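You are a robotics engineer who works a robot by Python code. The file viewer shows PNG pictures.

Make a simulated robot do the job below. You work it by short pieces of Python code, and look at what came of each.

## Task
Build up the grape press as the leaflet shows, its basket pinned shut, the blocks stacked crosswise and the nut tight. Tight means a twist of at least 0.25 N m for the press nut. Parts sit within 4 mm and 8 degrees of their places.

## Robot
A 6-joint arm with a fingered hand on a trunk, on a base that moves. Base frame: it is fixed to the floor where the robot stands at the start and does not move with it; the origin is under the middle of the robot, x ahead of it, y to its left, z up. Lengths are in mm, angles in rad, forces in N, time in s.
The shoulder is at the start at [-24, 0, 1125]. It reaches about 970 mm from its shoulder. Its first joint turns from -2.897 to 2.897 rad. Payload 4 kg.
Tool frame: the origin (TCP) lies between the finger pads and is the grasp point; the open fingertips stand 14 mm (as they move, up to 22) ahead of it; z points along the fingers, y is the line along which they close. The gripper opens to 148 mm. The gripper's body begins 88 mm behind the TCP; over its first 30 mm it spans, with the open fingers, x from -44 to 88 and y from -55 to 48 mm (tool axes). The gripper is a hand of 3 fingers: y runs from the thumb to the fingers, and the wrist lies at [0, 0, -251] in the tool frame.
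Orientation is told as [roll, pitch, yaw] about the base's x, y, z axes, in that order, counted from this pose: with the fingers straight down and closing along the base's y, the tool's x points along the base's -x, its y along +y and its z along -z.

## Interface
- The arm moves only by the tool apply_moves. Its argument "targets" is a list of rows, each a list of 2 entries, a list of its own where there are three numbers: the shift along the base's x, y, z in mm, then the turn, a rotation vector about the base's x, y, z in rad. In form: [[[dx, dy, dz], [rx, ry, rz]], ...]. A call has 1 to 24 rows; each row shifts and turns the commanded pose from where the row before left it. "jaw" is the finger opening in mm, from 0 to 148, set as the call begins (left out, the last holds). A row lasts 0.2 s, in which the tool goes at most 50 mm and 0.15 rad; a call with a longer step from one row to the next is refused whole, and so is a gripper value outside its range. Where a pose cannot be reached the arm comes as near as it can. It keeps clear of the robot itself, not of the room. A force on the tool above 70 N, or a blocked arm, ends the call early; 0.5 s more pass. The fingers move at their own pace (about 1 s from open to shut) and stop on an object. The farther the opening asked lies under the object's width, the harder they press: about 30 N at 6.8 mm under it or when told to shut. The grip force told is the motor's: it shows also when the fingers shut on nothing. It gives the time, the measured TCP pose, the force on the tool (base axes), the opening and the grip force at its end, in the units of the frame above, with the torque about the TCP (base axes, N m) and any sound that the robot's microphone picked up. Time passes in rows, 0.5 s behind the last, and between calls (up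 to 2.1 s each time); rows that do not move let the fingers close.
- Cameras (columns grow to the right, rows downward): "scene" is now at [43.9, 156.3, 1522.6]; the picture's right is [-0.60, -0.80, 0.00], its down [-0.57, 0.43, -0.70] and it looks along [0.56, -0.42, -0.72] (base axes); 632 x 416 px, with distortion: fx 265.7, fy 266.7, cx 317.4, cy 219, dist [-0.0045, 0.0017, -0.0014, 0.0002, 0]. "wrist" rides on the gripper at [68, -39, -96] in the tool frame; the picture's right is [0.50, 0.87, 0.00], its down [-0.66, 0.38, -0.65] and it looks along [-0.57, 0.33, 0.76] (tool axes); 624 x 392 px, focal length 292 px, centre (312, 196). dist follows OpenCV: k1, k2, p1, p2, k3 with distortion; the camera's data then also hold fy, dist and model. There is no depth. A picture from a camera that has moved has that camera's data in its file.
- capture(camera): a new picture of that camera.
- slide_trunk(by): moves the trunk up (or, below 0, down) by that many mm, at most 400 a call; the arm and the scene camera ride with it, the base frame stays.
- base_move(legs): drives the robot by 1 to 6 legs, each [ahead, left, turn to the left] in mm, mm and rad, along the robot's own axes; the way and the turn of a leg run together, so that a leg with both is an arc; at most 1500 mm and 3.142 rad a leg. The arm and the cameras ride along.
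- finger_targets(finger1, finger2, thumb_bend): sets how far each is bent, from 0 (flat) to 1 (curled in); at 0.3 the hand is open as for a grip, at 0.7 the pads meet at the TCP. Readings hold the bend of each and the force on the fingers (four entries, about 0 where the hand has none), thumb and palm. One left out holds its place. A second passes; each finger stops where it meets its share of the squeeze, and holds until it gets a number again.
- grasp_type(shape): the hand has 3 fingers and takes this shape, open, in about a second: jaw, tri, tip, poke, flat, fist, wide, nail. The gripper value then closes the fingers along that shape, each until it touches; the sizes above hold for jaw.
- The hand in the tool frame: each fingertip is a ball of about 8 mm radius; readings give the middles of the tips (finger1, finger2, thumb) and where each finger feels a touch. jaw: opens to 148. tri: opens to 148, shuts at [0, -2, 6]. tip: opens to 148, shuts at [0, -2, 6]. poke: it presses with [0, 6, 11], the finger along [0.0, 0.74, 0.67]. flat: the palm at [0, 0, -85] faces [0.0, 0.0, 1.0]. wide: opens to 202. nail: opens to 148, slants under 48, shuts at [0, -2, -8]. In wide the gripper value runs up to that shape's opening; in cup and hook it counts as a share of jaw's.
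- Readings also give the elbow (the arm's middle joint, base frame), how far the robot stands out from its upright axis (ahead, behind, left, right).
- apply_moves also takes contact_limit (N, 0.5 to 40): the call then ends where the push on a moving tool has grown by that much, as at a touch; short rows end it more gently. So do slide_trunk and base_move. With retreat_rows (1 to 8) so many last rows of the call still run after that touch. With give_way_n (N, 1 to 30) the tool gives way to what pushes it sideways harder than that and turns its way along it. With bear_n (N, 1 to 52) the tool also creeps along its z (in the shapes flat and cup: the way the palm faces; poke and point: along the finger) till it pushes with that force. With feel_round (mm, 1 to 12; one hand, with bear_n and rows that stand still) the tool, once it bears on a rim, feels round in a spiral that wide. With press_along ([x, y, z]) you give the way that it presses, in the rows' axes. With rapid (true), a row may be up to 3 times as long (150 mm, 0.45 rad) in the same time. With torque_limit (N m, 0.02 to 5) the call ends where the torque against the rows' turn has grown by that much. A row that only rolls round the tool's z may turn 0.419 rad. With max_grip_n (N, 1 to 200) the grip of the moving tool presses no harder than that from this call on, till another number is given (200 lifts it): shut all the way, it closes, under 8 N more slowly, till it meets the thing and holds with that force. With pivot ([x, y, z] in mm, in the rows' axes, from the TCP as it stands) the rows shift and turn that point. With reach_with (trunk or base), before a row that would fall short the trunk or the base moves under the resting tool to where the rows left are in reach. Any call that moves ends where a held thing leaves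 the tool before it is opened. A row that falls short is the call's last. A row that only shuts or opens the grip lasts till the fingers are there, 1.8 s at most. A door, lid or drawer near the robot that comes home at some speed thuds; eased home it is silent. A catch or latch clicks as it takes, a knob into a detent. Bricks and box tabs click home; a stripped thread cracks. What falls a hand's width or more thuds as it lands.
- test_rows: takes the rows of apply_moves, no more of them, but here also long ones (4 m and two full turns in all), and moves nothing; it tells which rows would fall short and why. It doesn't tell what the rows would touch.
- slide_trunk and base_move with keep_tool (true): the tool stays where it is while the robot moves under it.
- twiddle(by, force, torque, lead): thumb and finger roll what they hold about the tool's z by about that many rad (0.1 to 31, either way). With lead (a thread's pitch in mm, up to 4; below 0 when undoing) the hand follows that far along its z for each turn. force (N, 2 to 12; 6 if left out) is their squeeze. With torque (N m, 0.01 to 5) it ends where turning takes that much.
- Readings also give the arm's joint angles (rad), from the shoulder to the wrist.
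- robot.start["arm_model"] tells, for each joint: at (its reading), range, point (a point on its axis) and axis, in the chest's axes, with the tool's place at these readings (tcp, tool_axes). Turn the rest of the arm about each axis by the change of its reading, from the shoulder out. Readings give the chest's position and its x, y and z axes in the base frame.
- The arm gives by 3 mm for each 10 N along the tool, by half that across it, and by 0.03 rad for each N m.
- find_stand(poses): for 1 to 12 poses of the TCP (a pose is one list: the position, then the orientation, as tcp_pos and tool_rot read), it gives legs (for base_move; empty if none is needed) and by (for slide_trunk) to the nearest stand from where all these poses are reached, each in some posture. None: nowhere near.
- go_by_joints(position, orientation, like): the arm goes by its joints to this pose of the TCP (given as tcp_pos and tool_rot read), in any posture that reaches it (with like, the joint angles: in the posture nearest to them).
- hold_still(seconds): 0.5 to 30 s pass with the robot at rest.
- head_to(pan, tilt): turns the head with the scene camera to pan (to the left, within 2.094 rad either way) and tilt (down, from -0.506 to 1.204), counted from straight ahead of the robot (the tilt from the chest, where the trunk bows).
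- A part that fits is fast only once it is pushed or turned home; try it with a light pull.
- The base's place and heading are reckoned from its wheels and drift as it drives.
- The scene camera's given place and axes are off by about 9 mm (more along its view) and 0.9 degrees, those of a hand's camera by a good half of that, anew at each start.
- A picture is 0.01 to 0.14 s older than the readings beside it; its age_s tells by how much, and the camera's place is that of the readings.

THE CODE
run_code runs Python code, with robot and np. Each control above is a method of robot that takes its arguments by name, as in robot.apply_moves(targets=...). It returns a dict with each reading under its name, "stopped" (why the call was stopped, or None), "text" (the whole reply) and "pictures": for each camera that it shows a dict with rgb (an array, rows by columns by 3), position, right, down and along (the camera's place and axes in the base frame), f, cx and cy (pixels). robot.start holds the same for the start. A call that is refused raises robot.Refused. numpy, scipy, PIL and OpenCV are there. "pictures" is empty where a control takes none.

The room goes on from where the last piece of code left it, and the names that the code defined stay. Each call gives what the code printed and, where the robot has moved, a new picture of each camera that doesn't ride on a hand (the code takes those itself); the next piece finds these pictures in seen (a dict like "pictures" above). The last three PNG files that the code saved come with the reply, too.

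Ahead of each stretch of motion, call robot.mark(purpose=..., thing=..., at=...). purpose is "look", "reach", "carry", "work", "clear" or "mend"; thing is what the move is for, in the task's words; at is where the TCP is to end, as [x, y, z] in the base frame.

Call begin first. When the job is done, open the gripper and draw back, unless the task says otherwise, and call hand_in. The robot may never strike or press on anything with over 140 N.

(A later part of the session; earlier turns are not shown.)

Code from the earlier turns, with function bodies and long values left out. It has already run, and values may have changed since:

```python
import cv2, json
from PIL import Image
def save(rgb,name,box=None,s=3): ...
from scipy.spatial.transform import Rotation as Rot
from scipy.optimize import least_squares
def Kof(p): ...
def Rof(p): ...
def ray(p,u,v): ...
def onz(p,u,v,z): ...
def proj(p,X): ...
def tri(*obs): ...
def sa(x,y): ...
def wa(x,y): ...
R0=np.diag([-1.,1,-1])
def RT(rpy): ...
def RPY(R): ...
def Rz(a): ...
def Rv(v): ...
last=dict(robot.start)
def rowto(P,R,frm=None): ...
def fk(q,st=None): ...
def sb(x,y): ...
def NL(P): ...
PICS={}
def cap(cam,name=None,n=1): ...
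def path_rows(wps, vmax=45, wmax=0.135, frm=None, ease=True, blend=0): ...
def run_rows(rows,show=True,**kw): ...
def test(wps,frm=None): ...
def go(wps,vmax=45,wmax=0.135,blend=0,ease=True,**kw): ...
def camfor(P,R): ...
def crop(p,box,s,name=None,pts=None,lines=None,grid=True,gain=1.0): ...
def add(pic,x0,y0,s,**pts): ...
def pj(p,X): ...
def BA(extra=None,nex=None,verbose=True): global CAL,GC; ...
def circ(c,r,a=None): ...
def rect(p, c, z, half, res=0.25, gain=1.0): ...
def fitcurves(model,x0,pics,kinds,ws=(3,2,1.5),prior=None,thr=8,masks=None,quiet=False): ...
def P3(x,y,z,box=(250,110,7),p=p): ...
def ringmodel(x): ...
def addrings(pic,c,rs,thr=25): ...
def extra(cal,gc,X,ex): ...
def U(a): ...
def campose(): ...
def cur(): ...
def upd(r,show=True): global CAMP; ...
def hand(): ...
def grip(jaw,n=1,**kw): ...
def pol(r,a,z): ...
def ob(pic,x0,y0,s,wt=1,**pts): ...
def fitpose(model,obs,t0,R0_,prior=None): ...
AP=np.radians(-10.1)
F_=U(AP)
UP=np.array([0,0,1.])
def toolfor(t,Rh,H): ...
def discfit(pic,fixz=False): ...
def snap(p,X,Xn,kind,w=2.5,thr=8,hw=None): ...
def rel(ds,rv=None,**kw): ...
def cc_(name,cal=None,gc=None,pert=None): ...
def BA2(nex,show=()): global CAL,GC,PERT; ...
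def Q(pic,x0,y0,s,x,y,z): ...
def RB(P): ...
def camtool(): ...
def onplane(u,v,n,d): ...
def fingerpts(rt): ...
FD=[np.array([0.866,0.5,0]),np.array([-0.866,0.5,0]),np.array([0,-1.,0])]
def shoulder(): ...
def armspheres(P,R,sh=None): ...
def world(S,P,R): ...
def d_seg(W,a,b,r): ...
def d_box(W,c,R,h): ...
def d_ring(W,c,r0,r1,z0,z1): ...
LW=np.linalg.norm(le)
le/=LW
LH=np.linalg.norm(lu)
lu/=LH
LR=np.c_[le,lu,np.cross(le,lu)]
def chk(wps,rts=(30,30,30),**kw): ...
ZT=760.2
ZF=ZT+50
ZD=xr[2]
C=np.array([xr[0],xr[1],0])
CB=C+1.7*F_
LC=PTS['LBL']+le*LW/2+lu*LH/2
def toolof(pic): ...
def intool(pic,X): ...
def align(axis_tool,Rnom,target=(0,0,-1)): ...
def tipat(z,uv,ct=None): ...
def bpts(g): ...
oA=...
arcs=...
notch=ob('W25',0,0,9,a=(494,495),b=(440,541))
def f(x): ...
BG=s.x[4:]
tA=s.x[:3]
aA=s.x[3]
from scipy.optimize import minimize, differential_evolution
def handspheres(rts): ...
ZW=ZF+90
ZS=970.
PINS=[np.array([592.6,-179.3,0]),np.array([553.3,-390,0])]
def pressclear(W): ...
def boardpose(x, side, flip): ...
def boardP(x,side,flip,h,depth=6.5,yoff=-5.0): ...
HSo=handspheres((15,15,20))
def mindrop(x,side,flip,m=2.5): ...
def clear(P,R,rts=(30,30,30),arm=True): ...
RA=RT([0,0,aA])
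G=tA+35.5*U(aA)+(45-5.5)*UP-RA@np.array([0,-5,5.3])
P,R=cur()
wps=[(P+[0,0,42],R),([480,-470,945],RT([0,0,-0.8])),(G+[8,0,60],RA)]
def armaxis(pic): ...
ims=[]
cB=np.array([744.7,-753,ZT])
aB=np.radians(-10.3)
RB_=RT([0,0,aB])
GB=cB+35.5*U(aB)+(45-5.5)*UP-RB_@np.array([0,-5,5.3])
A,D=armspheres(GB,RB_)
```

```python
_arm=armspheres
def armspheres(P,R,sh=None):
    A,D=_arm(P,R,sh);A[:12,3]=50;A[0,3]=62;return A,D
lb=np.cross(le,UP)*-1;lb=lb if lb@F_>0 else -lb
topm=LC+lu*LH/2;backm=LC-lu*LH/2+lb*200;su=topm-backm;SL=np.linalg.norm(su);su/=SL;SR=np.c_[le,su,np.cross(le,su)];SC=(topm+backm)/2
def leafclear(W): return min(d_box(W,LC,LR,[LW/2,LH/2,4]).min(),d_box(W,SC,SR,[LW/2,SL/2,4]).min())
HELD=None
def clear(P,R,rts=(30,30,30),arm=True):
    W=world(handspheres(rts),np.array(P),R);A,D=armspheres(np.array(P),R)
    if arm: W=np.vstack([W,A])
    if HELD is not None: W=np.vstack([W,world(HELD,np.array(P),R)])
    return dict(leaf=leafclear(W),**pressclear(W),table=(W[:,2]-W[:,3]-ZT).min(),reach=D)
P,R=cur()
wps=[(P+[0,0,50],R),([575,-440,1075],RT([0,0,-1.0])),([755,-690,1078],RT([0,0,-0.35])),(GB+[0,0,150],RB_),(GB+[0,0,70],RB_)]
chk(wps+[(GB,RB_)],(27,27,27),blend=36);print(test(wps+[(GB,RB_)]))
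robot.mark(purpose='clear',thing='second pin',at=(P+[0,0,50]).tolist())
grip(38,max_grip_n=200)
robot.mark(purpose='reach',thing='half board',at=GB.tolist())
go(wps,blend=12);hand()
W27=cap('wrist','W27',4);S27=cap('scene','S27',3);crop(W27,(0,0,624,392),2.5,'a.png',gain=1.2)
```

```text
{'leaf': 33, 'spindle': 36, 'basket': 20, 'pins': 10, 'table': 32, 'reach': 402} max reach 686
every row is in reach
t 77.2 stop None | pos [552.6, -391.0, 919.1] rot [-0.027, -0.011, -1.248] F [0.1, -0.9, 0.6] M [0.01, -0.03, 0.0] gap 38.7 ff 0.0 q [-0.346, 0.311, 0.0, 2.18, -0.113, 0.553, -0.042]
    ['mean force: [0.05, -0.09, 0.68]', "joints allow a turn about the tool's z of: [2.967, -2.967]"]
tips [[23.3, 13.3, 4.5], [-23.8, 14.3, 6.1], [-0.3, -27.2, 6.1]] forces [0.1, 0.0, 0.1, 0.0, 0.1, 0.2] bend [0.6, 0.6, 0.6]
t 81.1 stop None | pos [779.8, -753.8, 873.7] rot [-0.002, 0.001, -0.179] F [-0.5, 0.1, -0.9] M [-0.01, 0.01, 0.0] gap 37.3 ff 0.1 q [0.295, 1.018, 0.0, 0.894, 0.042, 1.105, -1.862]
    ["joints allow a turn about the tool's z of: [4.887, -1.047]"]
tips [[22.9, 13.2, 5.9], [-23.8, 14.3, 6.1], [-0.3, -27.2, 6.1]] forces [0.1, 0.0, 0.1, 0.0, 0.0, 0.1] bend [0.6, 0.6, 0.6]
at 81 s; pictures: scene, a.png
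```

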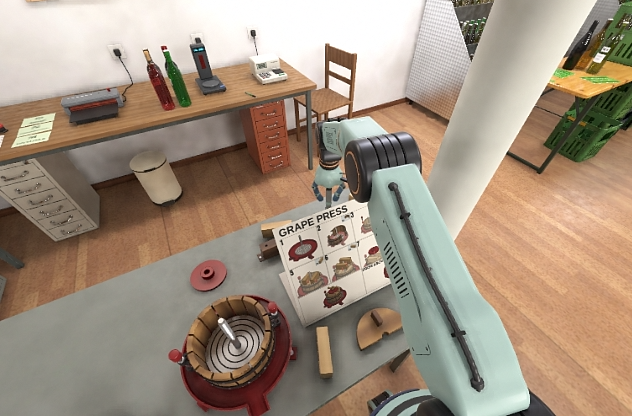

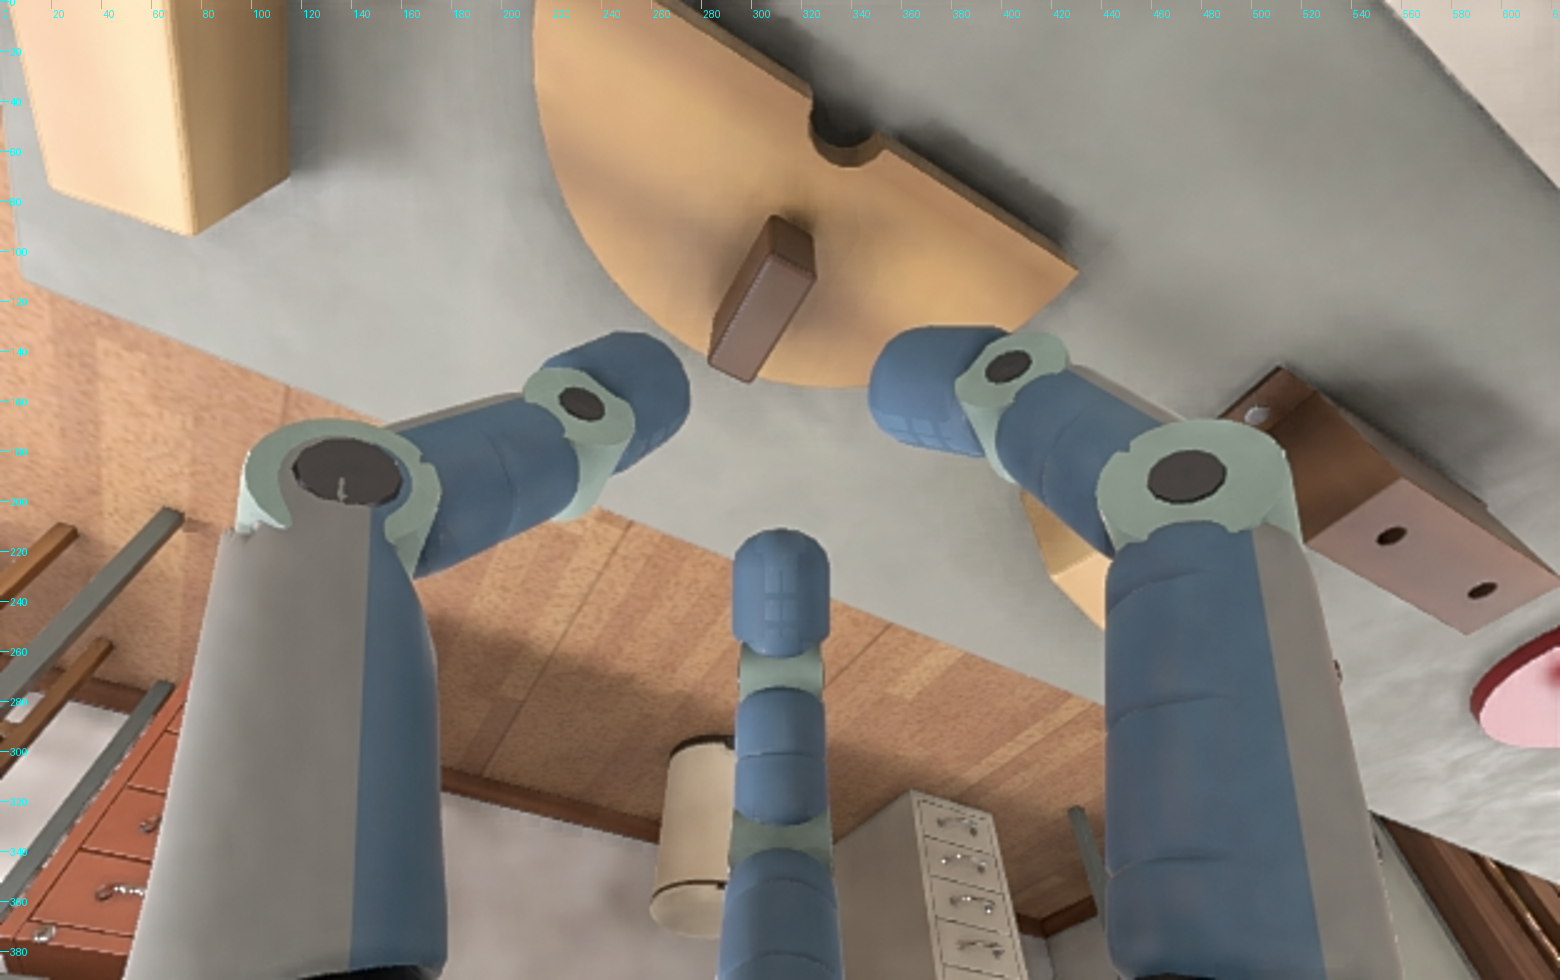

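```python
crop(W27,(200,0,450,170),6,'a.png',gain=1.3);crop(W27,(0,0,130,120),6,'b.png')
```

```text
at 81 s; pictures: a.png, b.png
```

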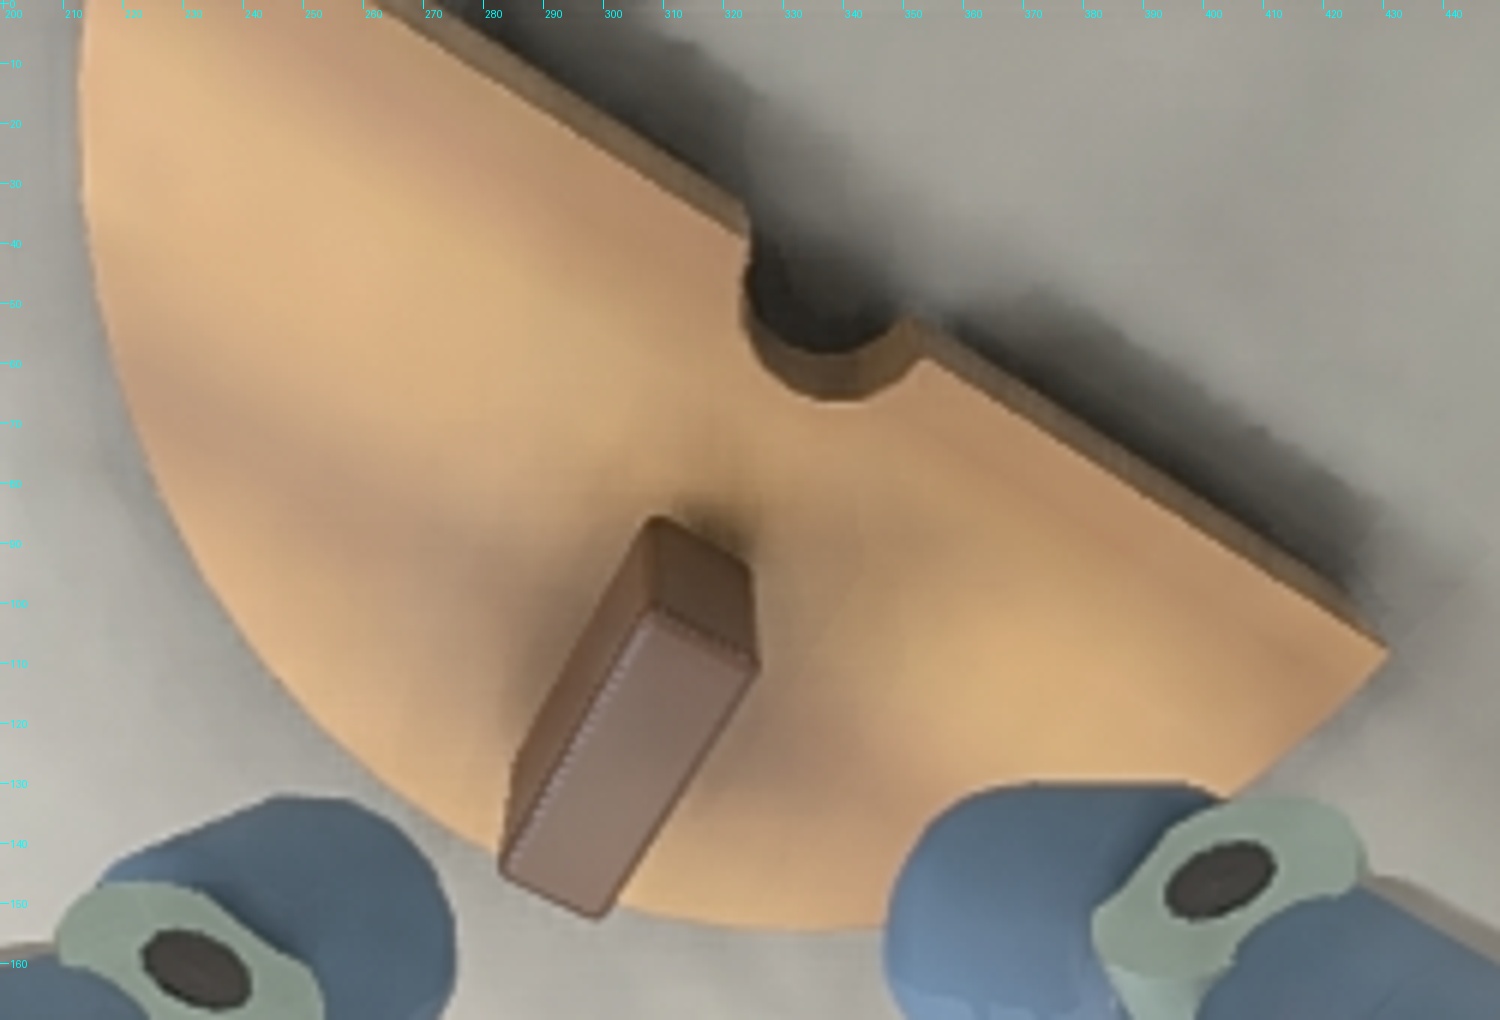

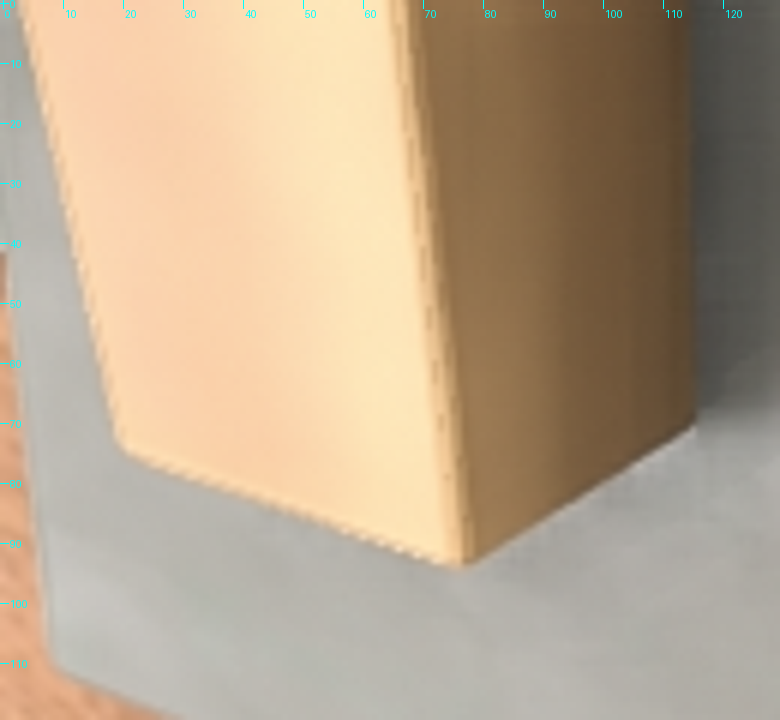

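```python
_bp=bpts
def bpts(g):
    m_=_bp(g);m_['nL0']=m_['nL']*[1,1,0];m_['nR0']=m_['nR']*[1,1,0];return m_
oB=ob('W27',200,0,6,cL=(1391,653),nL=(926,358),nR=(751,240),nL0=(912,312),nR0=(745,203),bNR=(654,514),bNL=(749,566),tNR=(653,604),tNL=(762,661),tFR=(497,872),tFL=(600,921))
arcsB=ob('W27',200,0,6,a=(78,100),b=(130,430),c=(330,740),d=(800,931),e=(1280,755));notchB=ob('W27',200,0,6,a=(835,402),b=(748,335))
def f(x):
    g=x[8:];m_=bpts(g);r=[]
    for k,(oo,aa,nn) in enumerate([(oA,arcs,notch),(oB,arcsB,notchB)]):
        t=x[4*k:4*k+3];R=Rz(x[4*k+3])
        r+=[(pj(cc_(o[0]),R@m_[o[1]]+t)[0]-o[2:4])*o[4] for o in oo]
        r+=[[1.5*(np.linalg.norm((onz(cc_(o[0]),o[2],o[3],t[2]+g[1])-t)[:2])-g[0])] for o in aa]
        r+=[[1.5*(np.linalg.norm((onz(cc_(o[0]),o[2],o[3],t[2]+g[1])-t)[:2])-g[3])] for o in nn]
        r.append([(t[2]-ZT)/0.7])
    return np.concatenate(r)
s=least_squares(f,np.r_[tA,aA,cB,aB,BG],loss='soft_l1');print(np.round(s.x,2).tolist(),np.degrees(s.x[[3,7]]),np.round(s.fun[-30:],1))
BG=s.x[8:];BM=bpts(BG);tA=s.x[:3];aA=s.x[3];cB=s.x[4:7];aB=s.x[7]
b4=[Q('W27',0,0,6,*a,z) for a,z in [((122,452),ZT+43.5),((466,569),ZT+43.5),((697,428),ZT),((400,0),ZT+43.5),((20,0),ZT+43.5)]];print(np.array(b4))
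```

```text
[362.66, -600.1, 760.57, -0.21, 741.64, -750.77, 760.62, -0.17, 76.21, 17.99, 0.47, 10.62, 28.23, 62.79, 6.0, 44.8] [-12.3  -9.9] [-0.1 -0.2 -0.2 -0.5 -0.   0.7 -0.7 -0.6  0.1  0.1  0.4 -0.8  0.1 -0.6  0.   0.5 -0.8  0.5  0.6  0.1 -0.5 -0.3  0.2  0.7  0.6 -0.1 -0.4 -0.5 -0.6
  0.6]
[[ 809.9 -920.2  803.7]
 [ 811.5 -891.3  803.7]
 [ 811.5 -891.   760.2]
 [ 760.9 -889.   803.7]
 [ 771.3 -918.1  803.7]]
at 81 s; pictures: none, as the robot has not moved
```

```python
RB_=RT([0,0,aB]);GB=cB+36*U(aB)+(44.8-6)*UP-RB_@np.array([0,-6,5.0]);GB[2]-=0.3;print(GB)
go([(GB,RB_)],vmax=25)
grip(0,n=3)
W28=cap('wrist','W28',3);P,R=cur();print(P)
robot.mark(purpose='carry',thing='half board',at=(C-36*F_+886*UP).tolist())
go([(P+[0,0,70],R)],vmax=25);hand()
W29=cap('wrist','W29',4)
a=crop(W28,(130,0,500,260),4,'a.png',gain=1.3);b=crop(W29,(130,0,500,260),4,'b.png',gain=1.3)
```

```text
[ 778.1 -751.1  804.1]
t 82.5 stop None | pos [778.0, -751.0, 804.9] rot [-0.002, 0.002, -0.172] F [-0.3, 0.6, 0.8] M [0.02, 0.03, 0.01] gap 37.3 ff 0.0 q [0.288, 1.122, 0.0, 0.885, 0.044, 1.009, -1.869]
    ["joints allow a turn about the tool's z of: [4.887, -1.047]"]
t 84.2 stop None | pos [778.0, -751.2, 804.9] rot [-0.004, 0.002, -0.174] F [-0.3, 0.4, 0.3] M [-0.09, -0.01, -0.02] gap 14.9 ff 23.1 q [0.288, 1.122, 0.0, 0.887, 0.042, 1.007, -1.868]
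    ['mean force: [-0.48, 0.15, -0.32]', 'touch: [[-1.5, 1.4, 1.8], [-5.7, 4.4, 3.1], [-2.8, -9.5, 5.1]]', "joints allow a turn about the tool's z of: [4.887, -1.047]"]
tips [[4.2, 3.1, 1.8], [-6.8, 8.3, 2.7], [1.0, -14.0, 5.9]] forces [11.1, 16.9, 0.1, 0.0, 20.0, 0.0] bend [0.72, 0.7, 0.65]
[ 778.8 -751.   805.3]
t 85.7 stop None | pos [778.0, -750.4, 874.9] rot [-0.002, 0.002, -0.172] F [-0.2, 0.2, -1.1] M [0.03, -0.04, -0.01] gap 15.2 ff 29.8 q [0.291, 1.005, 0.0, 0.916, 0.042, 1.094, -1.868]
    ['touch: [[-1.1, 0.8, 2.0], [-5.9, 4.1, 5.1], [-1.6, -10.0, 4.5]]', "joints allow a turn about the tool's z of: [4.887, -1.047]"]
tips [[2.5, 2.0, 1.9], [-8.0, 8.2, 2.7], [-0.7, -13.6, 4.1]] forces [14.9, 26.3, 0.0, 0.0, 29.9, 0.1] bend [0.73, 0.7, 0.65]
at 86 s; pictures: scene, a.png, b.png
```

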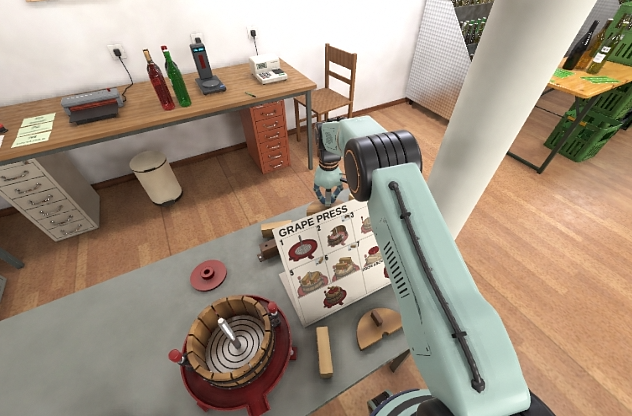

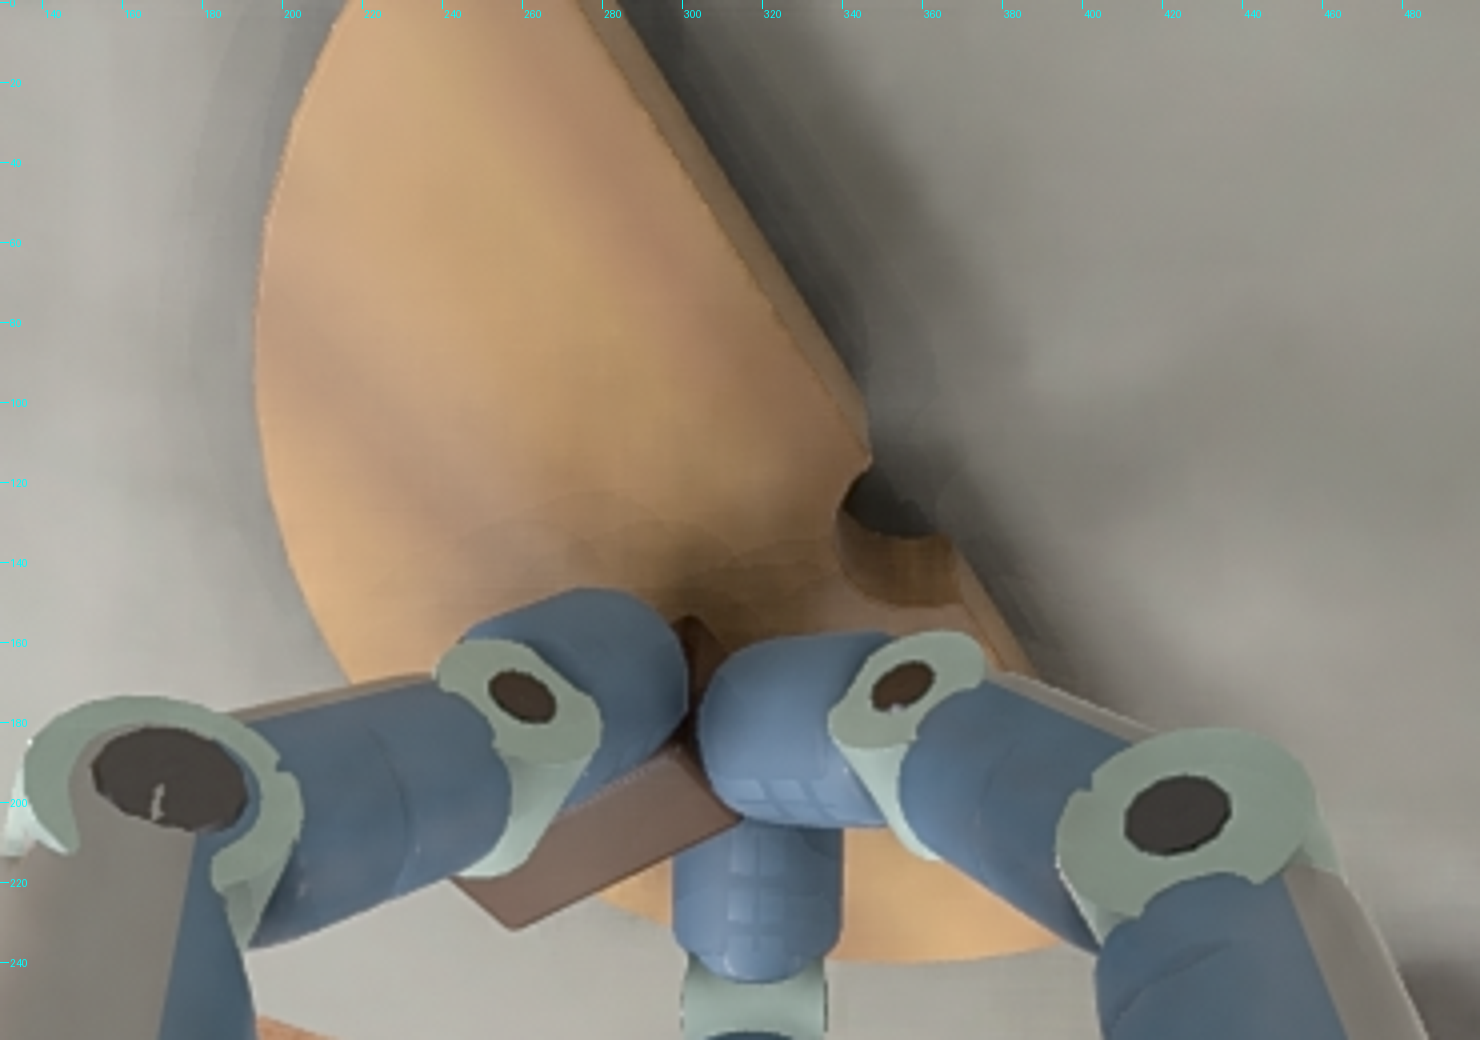

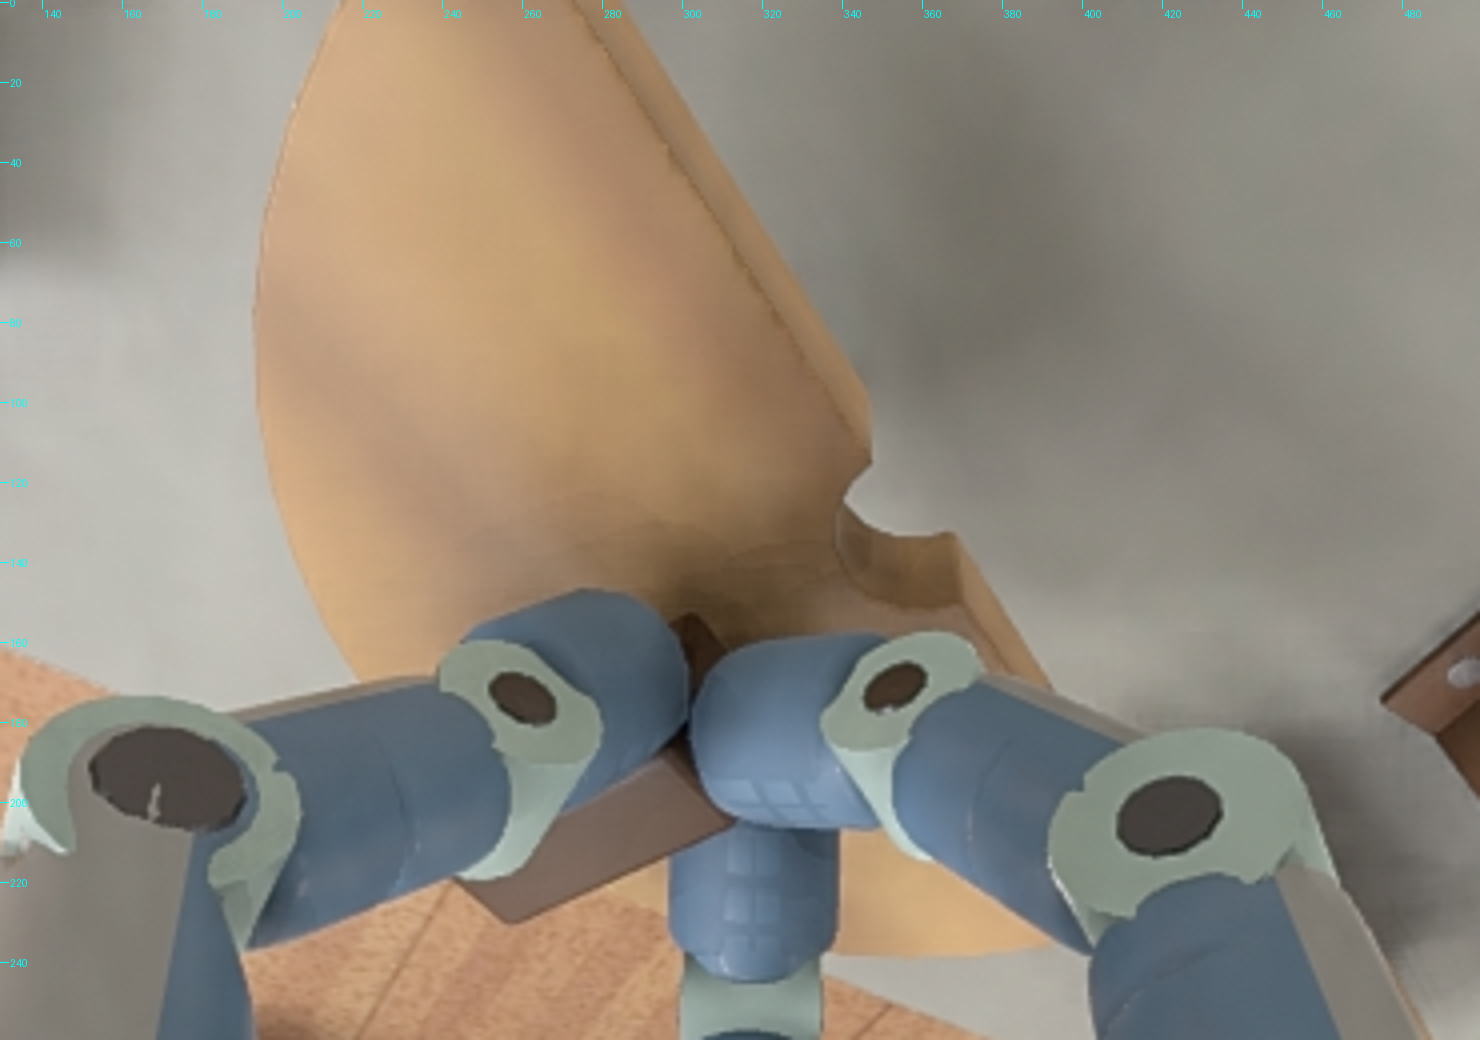

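```python
def fingermask(p,dil=3):
    im=p['rgb'].astype(int);r,g,b=im[...,0],im[...,1],im[...,2]
    m_=((b-r>12)|((g-r>9)&(g>=b-5)))
    return cv2.dilate(m_.astype(np.uint8),np.ones((2*dil+1,2*dil+1),np.uint8))>0
def seg(a,b,n=30): return np.linspace(a,b,n)
def fitrigid(pic,curves,model,obs,t0,R0_,ws=(3,2,1.5),thr=5,prior=None,show=None,wpt=2.0):
    p=cc_(pic);fm=fingermask(p);x=np.r_[t0,0,0,0.]
    for w_ in ws:
        R=Rv(x[3:]/1000)@R0_;D=[]
        for c in curves:
            o=snap(p,c@R.T+x[:3],None,'e',w_,thr)
            if len(o): o=o[~fm[o[:,2].round().astype(int).clip(0,391),o[:,1].round().astype(int).clip(0,623)]]
            if len(o): D.append((c[o[:,0].astype(int)],o))
        def f(x):
            R=Rv(x[3:]/1000)@R0_
            r=[((pj(p,c@R.T+x[:3])-o[:,1:3])*o[:,3:5]).sum(1) for c,o in D]+[wpt*(pj(cc_(o[0]),R@model[o[1]]+x[:3])[0]-o[2:4])*o[4] for o in obs]
            if prior: r.append(prior(x))
            return np.concatenate(r)
        s=least_squares(f,x,loss='cauchy',f_scale=0.6);x=s.x
    R=Rv(x[3:]/1000)@R0_
    print('edge pose',x[:3],'rpy',np.round(np.degrees(Rot.from_matrix(R).as_euler('xyz')),2).tolist(),'n',len(s.fun),'med %.2f'%np.median(abs(s.fun)))
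    if show: crop(p,show[1],show[2],show[0],lines=[pj(p,c@R.T+x[:3]) for c in curves],gain=1.3)
    return x[:3],R
Rr,T_=BG[0],BG[1]
BC=[circ([0,0,T_],Rr,np.linspace(-1.55,1.55,110)),seg(BM['cR'],BM['nR']),seg(BM['cR0'],BM['nR0']),seg(BM['cL0'],BM['nL0']),circ([0,0,T_],BG[3],np.linspace(-1.4,1.4,16))]
o29=ob('W29',130,0,4,nR=(872,463),nR0=(869,402),nL0=(954,531),nL=(964,603),bNR=(692,611),tFL=(513,925),tNL=(738,821),tNR=(674,752))
t_,R_=fitpose(BM,o29,cB+[0,0,70],Rz(aB-0.5))
t_,R_=fitrigid('W29',BC,BM,o29,t_,R_,show=('a.png',(130,0,560,300),3.5))
P,R=toolof('W29');Hin=(R.T@(t_-P),R.T@R_)
for tp_ in last['fingertips']: print('tip in board frame',Hin[1].T@(np.array(tp_)-Hin[0]))
```

```text
pose [ 754.2 -735.4  834.6] rpy deg [1.35, 4.21, -34.28] res [('nR', 1.1), ('nR0', 0.5), ('nL0', 0.5), ('nL', 0.2), ('bNR', 1.3), ('tFL', 0.5), ('tNL', 0.2), ('tNR', 0.5)]
edge pose [ 753.7 -735.7  834.8] rpy [0.23, 4.48, -35.02] n 139 med 0.26
tip in board frame [23.3  2.2 40.1]
tip in board frame [30.2 12.3 39.8]
tip in board frame [ 33.  -10.5  38.7]
at 86 s; pictures: a.png
```

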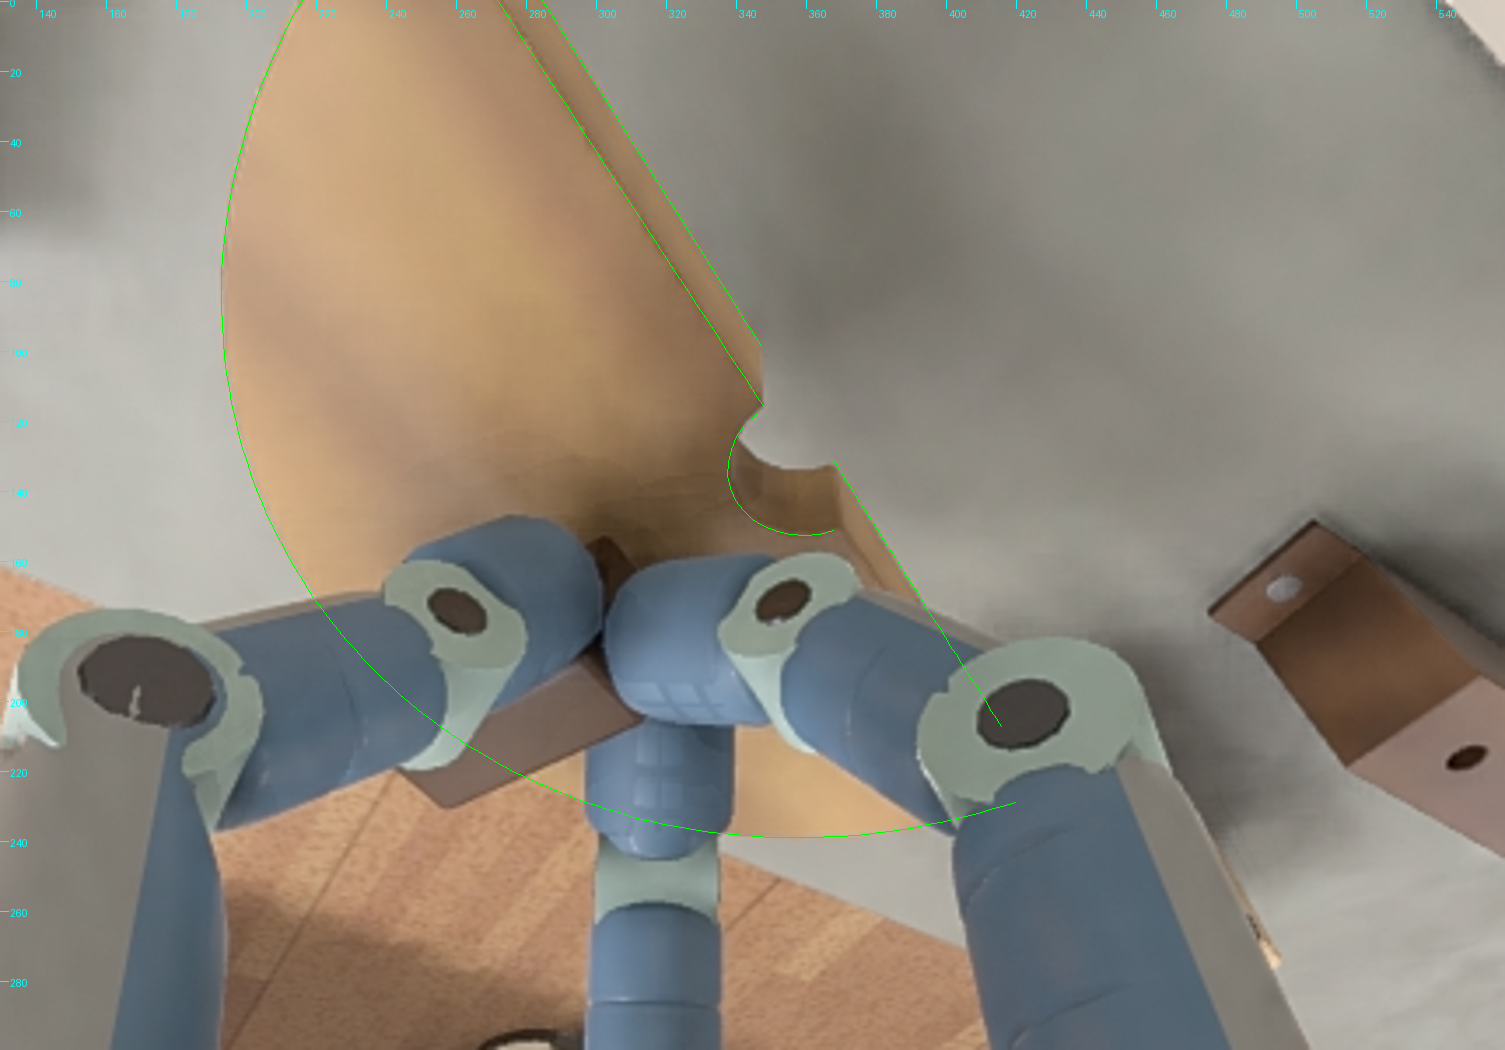

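```python
aB2=np.radians(-35.0);tB2=np.array([t_[0],t_[1],760.6])
Pt,Rt_=toolfor(tB2+[0,0,3],Rz(aB2),Hin)
robot.mark(purpose='mend',thing='half board',at=(Pt-[0,0,3]).tolist())
go([(Pt,Rt_)],vmax=25)
rel([[0,0,-1.5],[0,0,-1.5],[0,0,-1.0]],contact_limit=1.5)
grip(46)
W30=cap('wrist','W30',4);crop(W30,(130,0,500,260),4,'a.png',gain=1.3)
```

```text
t 87.2 stop None | pos [775.4, -748.7, 804.9] rot [-0.037, -0.064, -0.171] F [-0.3, -0.6, -2.1] M [0.02, -0.01, 0.0] gap 15.4 ff 30.2 q [0.279, 1.047, 0.0, 1.051, 0.024, 0.843, -1.852]
    ['touch: [[-1.5, 0.1, 2.3], [-5.8, 3.0, 4.8], [-2.1, -9.6, 4.3]]', "joints allow a turn about the tool's z of: [4.712, -1.047]"]
t 88.6 stop stopped in row 3: the force on the tool changed by as much as was asked; the commanded pose now lies on the row's line, as far along as the tool got | pos [775.5, -749.7, 802.7] rot [-0.035, -0.064, -0.169] F [1.0, 0.6, -0.1] M [0.06, 0.0, 0.03] gap 15.4 ff 29.6 q [0.281, 1.052, 0.0, 1.045, 0.024, 0.843, -1.854]
    ['touch: [[-0.8, -1.2, 2.7], [-6.4, 3.2, 5.2], [-2.2, -9.7, 4.5]]', "joints allow a turn about the tool's z of: [4.712, -1.047]", "stopped in row 3: the force on the tool changed by as much as was asked; the commanded pose now lies on the row's line, as far along as the tool got"]
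t 89.9 stop None | pos [775.3, -749.6, 802.7] rot [-0.035, -0.064, -0.169] F [0.4, -0.1, -0.1] M [-0.01, 0.01, 0.02] gap 46.0 ff 0.0 q [0.279, 1.052, 0.0, 1.045, 0.024, 0.843, -1.852]
    ['mean force: [0.15, 0.0, 0.18]', "joints allow a turn about the tool's z of: [4.712, -1.047]"]
tips [[25.9, 14.5, 6.1], [-26.9, 15.5, 6.6], [-0.2, -31.1, 6.3]] forces [0.0, 0.0, 0.1, 0.0, 0.0, 0.0] bend [0.58, 0.58, 0.57]
at 90 s; pictures: scene, a.png
```

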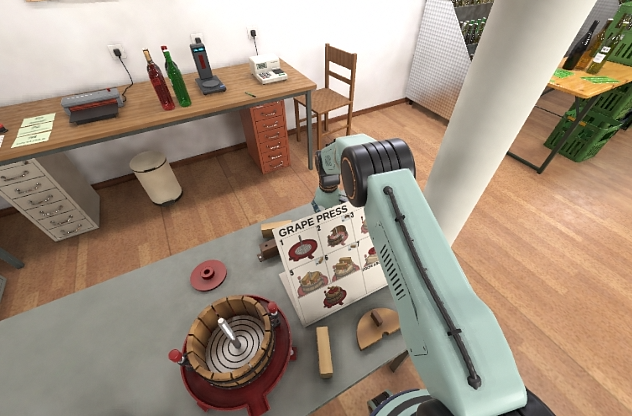

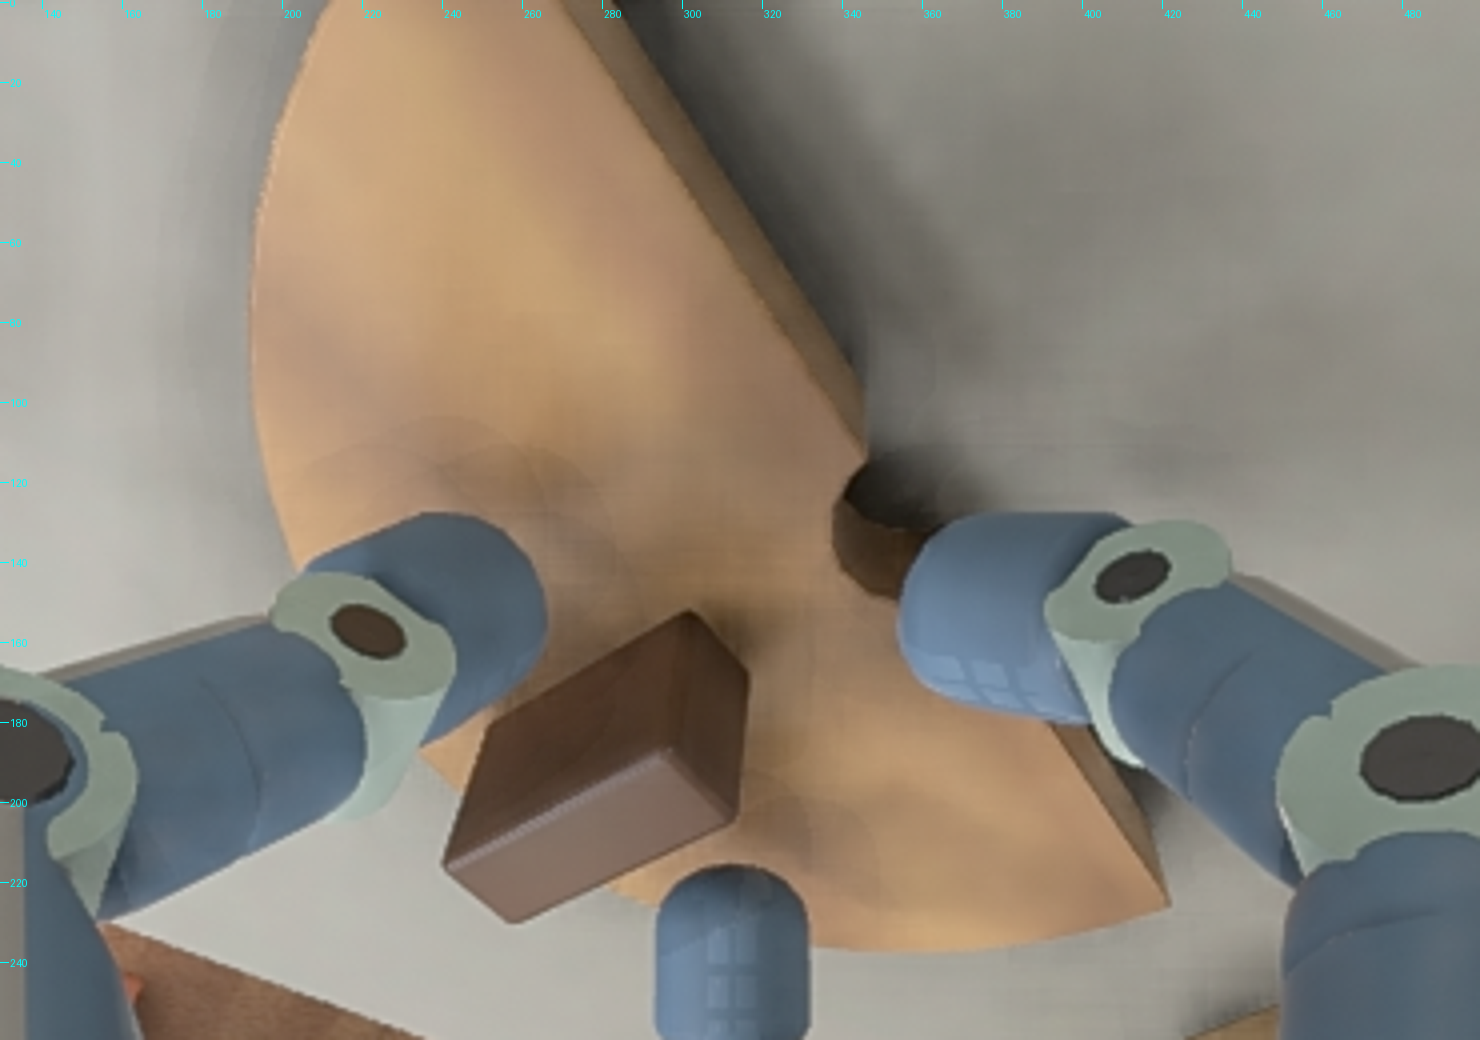

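```python
o30=ob('W30',130,0,4,nR=(867,460),bNR=(690,609),bNL=(750,673),tFL=(514,926),tNL=(738,821),tNR=(668,751),tFR=(441,866),cL=(1172,906))
t_,R_=fitpose(BM,o30,tB2,Rz(aB2),prior=lambda x:x[3:5]/1.0)
t_,R_=fitrigid('W30',BC,BM,o30,t_,R_,prior=lambda x:x[3:5]/0.5)
aB=np.arctan2(R_[1,0],R_[0,0]);cB=t_
RB_=RT([0,0,aB]);GB=cB+44.5*U(aB)+(44.8-6.5)*UP-RB_@np.array([0,-8.5,4.0]);print(GB,cur()[0])
robot.mark(purpose='mend',thing='half board',at=GB.tolist())
go([(GB,RB_)],vmax=10,wmax=0.12)
upd(robot.finger_targets(finger1=0.68,finger2=0.68));hand()
W31=cap('wrist','W31',3);crop(W31,(130,0,500,260),4,'a.png',gain=1.3)
```

```text
pose [ 753.1 -735.8  760.3] rpy deg [-0.0, -0.0, -33.86] res [('nR', 0.5), ('bNR', 0.7), ('bNL', 0.3), ('tFL', 0.7), ('tNL', 0.9), ('tNR', 0.5), ('tFR', 0.8), ('cL', 0.5)]
edge pose [ 753.  -735.5  759.9] rpy [-0.01, -0.0, -34.17] n 141 med 0.19
[ 794.6 -753.5  802.2] [ 775.8 -748.8  802.7]
t 91.4 stop None | pos [793.7, -753.0, 802.2] rot [0.004, -0.004, -0.598] F [-0.5, 0.2, -0.3] M [0.02, -0.01, 0.04] gap 46.1 ff 0.0 q [0.283, 1.185, 0.0, 0.754, 0.049, 1.07, -1.438]
    ["joints allow a turn about the tool's z of: [4.363, -1.571]"]
t 92.3 stop None | pos [793.8, -752.7, 802.3] rot [0.004, -0.004, -0.597] F [0.3, 0.4, 0.2] M [0.02, 0.02, -0.02] gap 23.7 ff 0.4 q [0.283, 1.185, 0.0, 0.756, 0.049, 1.068, -1.44]
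    ['mean force: [-0.02, 0.41, 0.02]']
tips [[10.9, 6.5, 6.5], [-10.5, 6.4, 5.7], [-0.2, -31.1, 6.3]] forces [0.1, 0.3, 0.0, 0.0, 0.0, 0.0] bend [0.67, 0.68, 0.58]
at 92 s; pictures: scene, a.png
```

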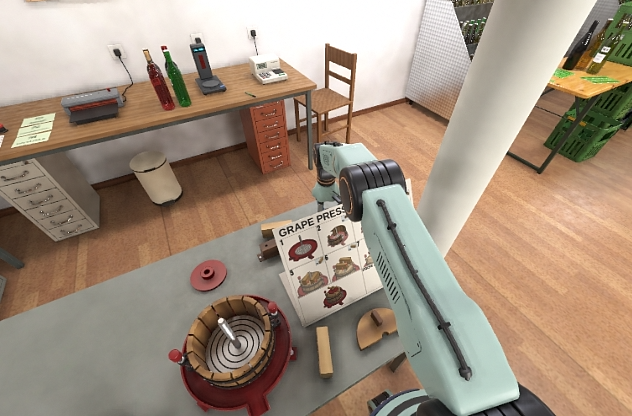

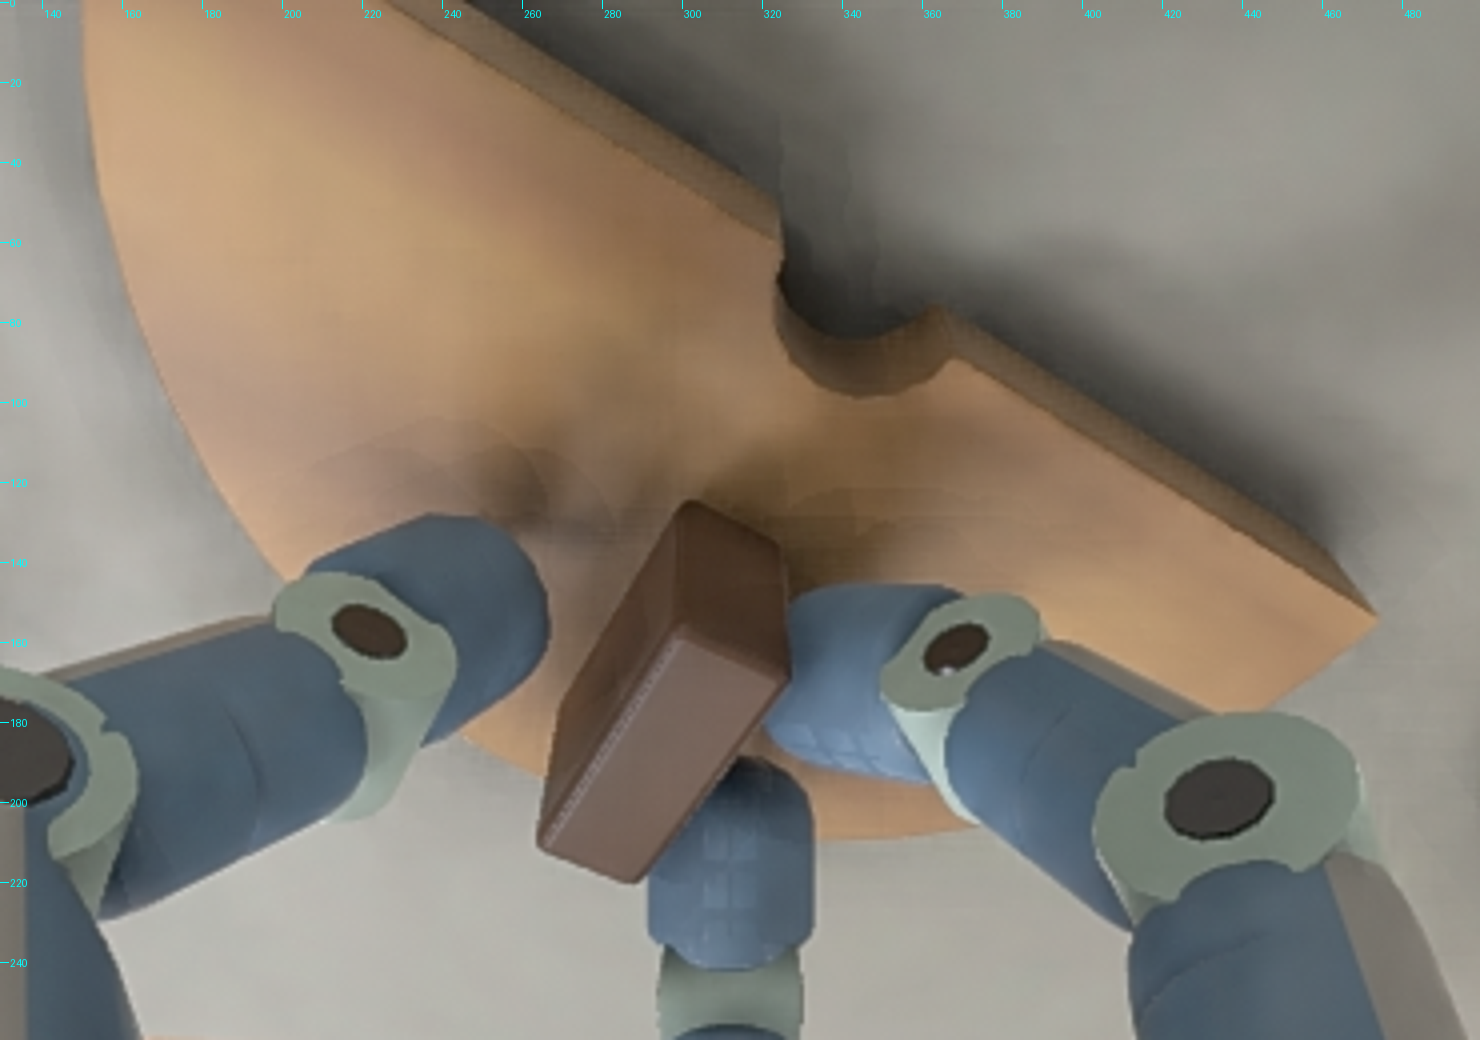

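```python
upd(robot.finger_targets(thumb_bend=0.75));hand()
W32=cap('wrist','W32',3);crop(W32,(130,0,500,260),4,'a.png',gain=1.3)
```

```text
t 93.5 stop None | pos [794.4, -753.5, 803.1] rot [0.008, -0.003, -0.595] F [0.7, 1.0, 1.6] M [0.04, -0.03, 0.03] gap 10.4 ff 25.0 q [0.283, 1.185, 0.0, 0.756, 0.051, 1.07, -1.44]
    ['mean force: [0.03, 0.29, 0.13]', 'touch: [[9.9, 6.3, 7.1], [-10.3, 6.0, 6.8], [-0.2, -7.6, 8.7]]']
tips [[10.1, 10.4, 6.5], [-9.7, 10.5, 7.1], [0.0, -13.3, 6.9]] forces [12.9, 12.4, 0.0, 0.0, 24.6, 0.2] bend [0.66, 0.66, 0.69]
at 94 s; pictures: scene, a.png
```

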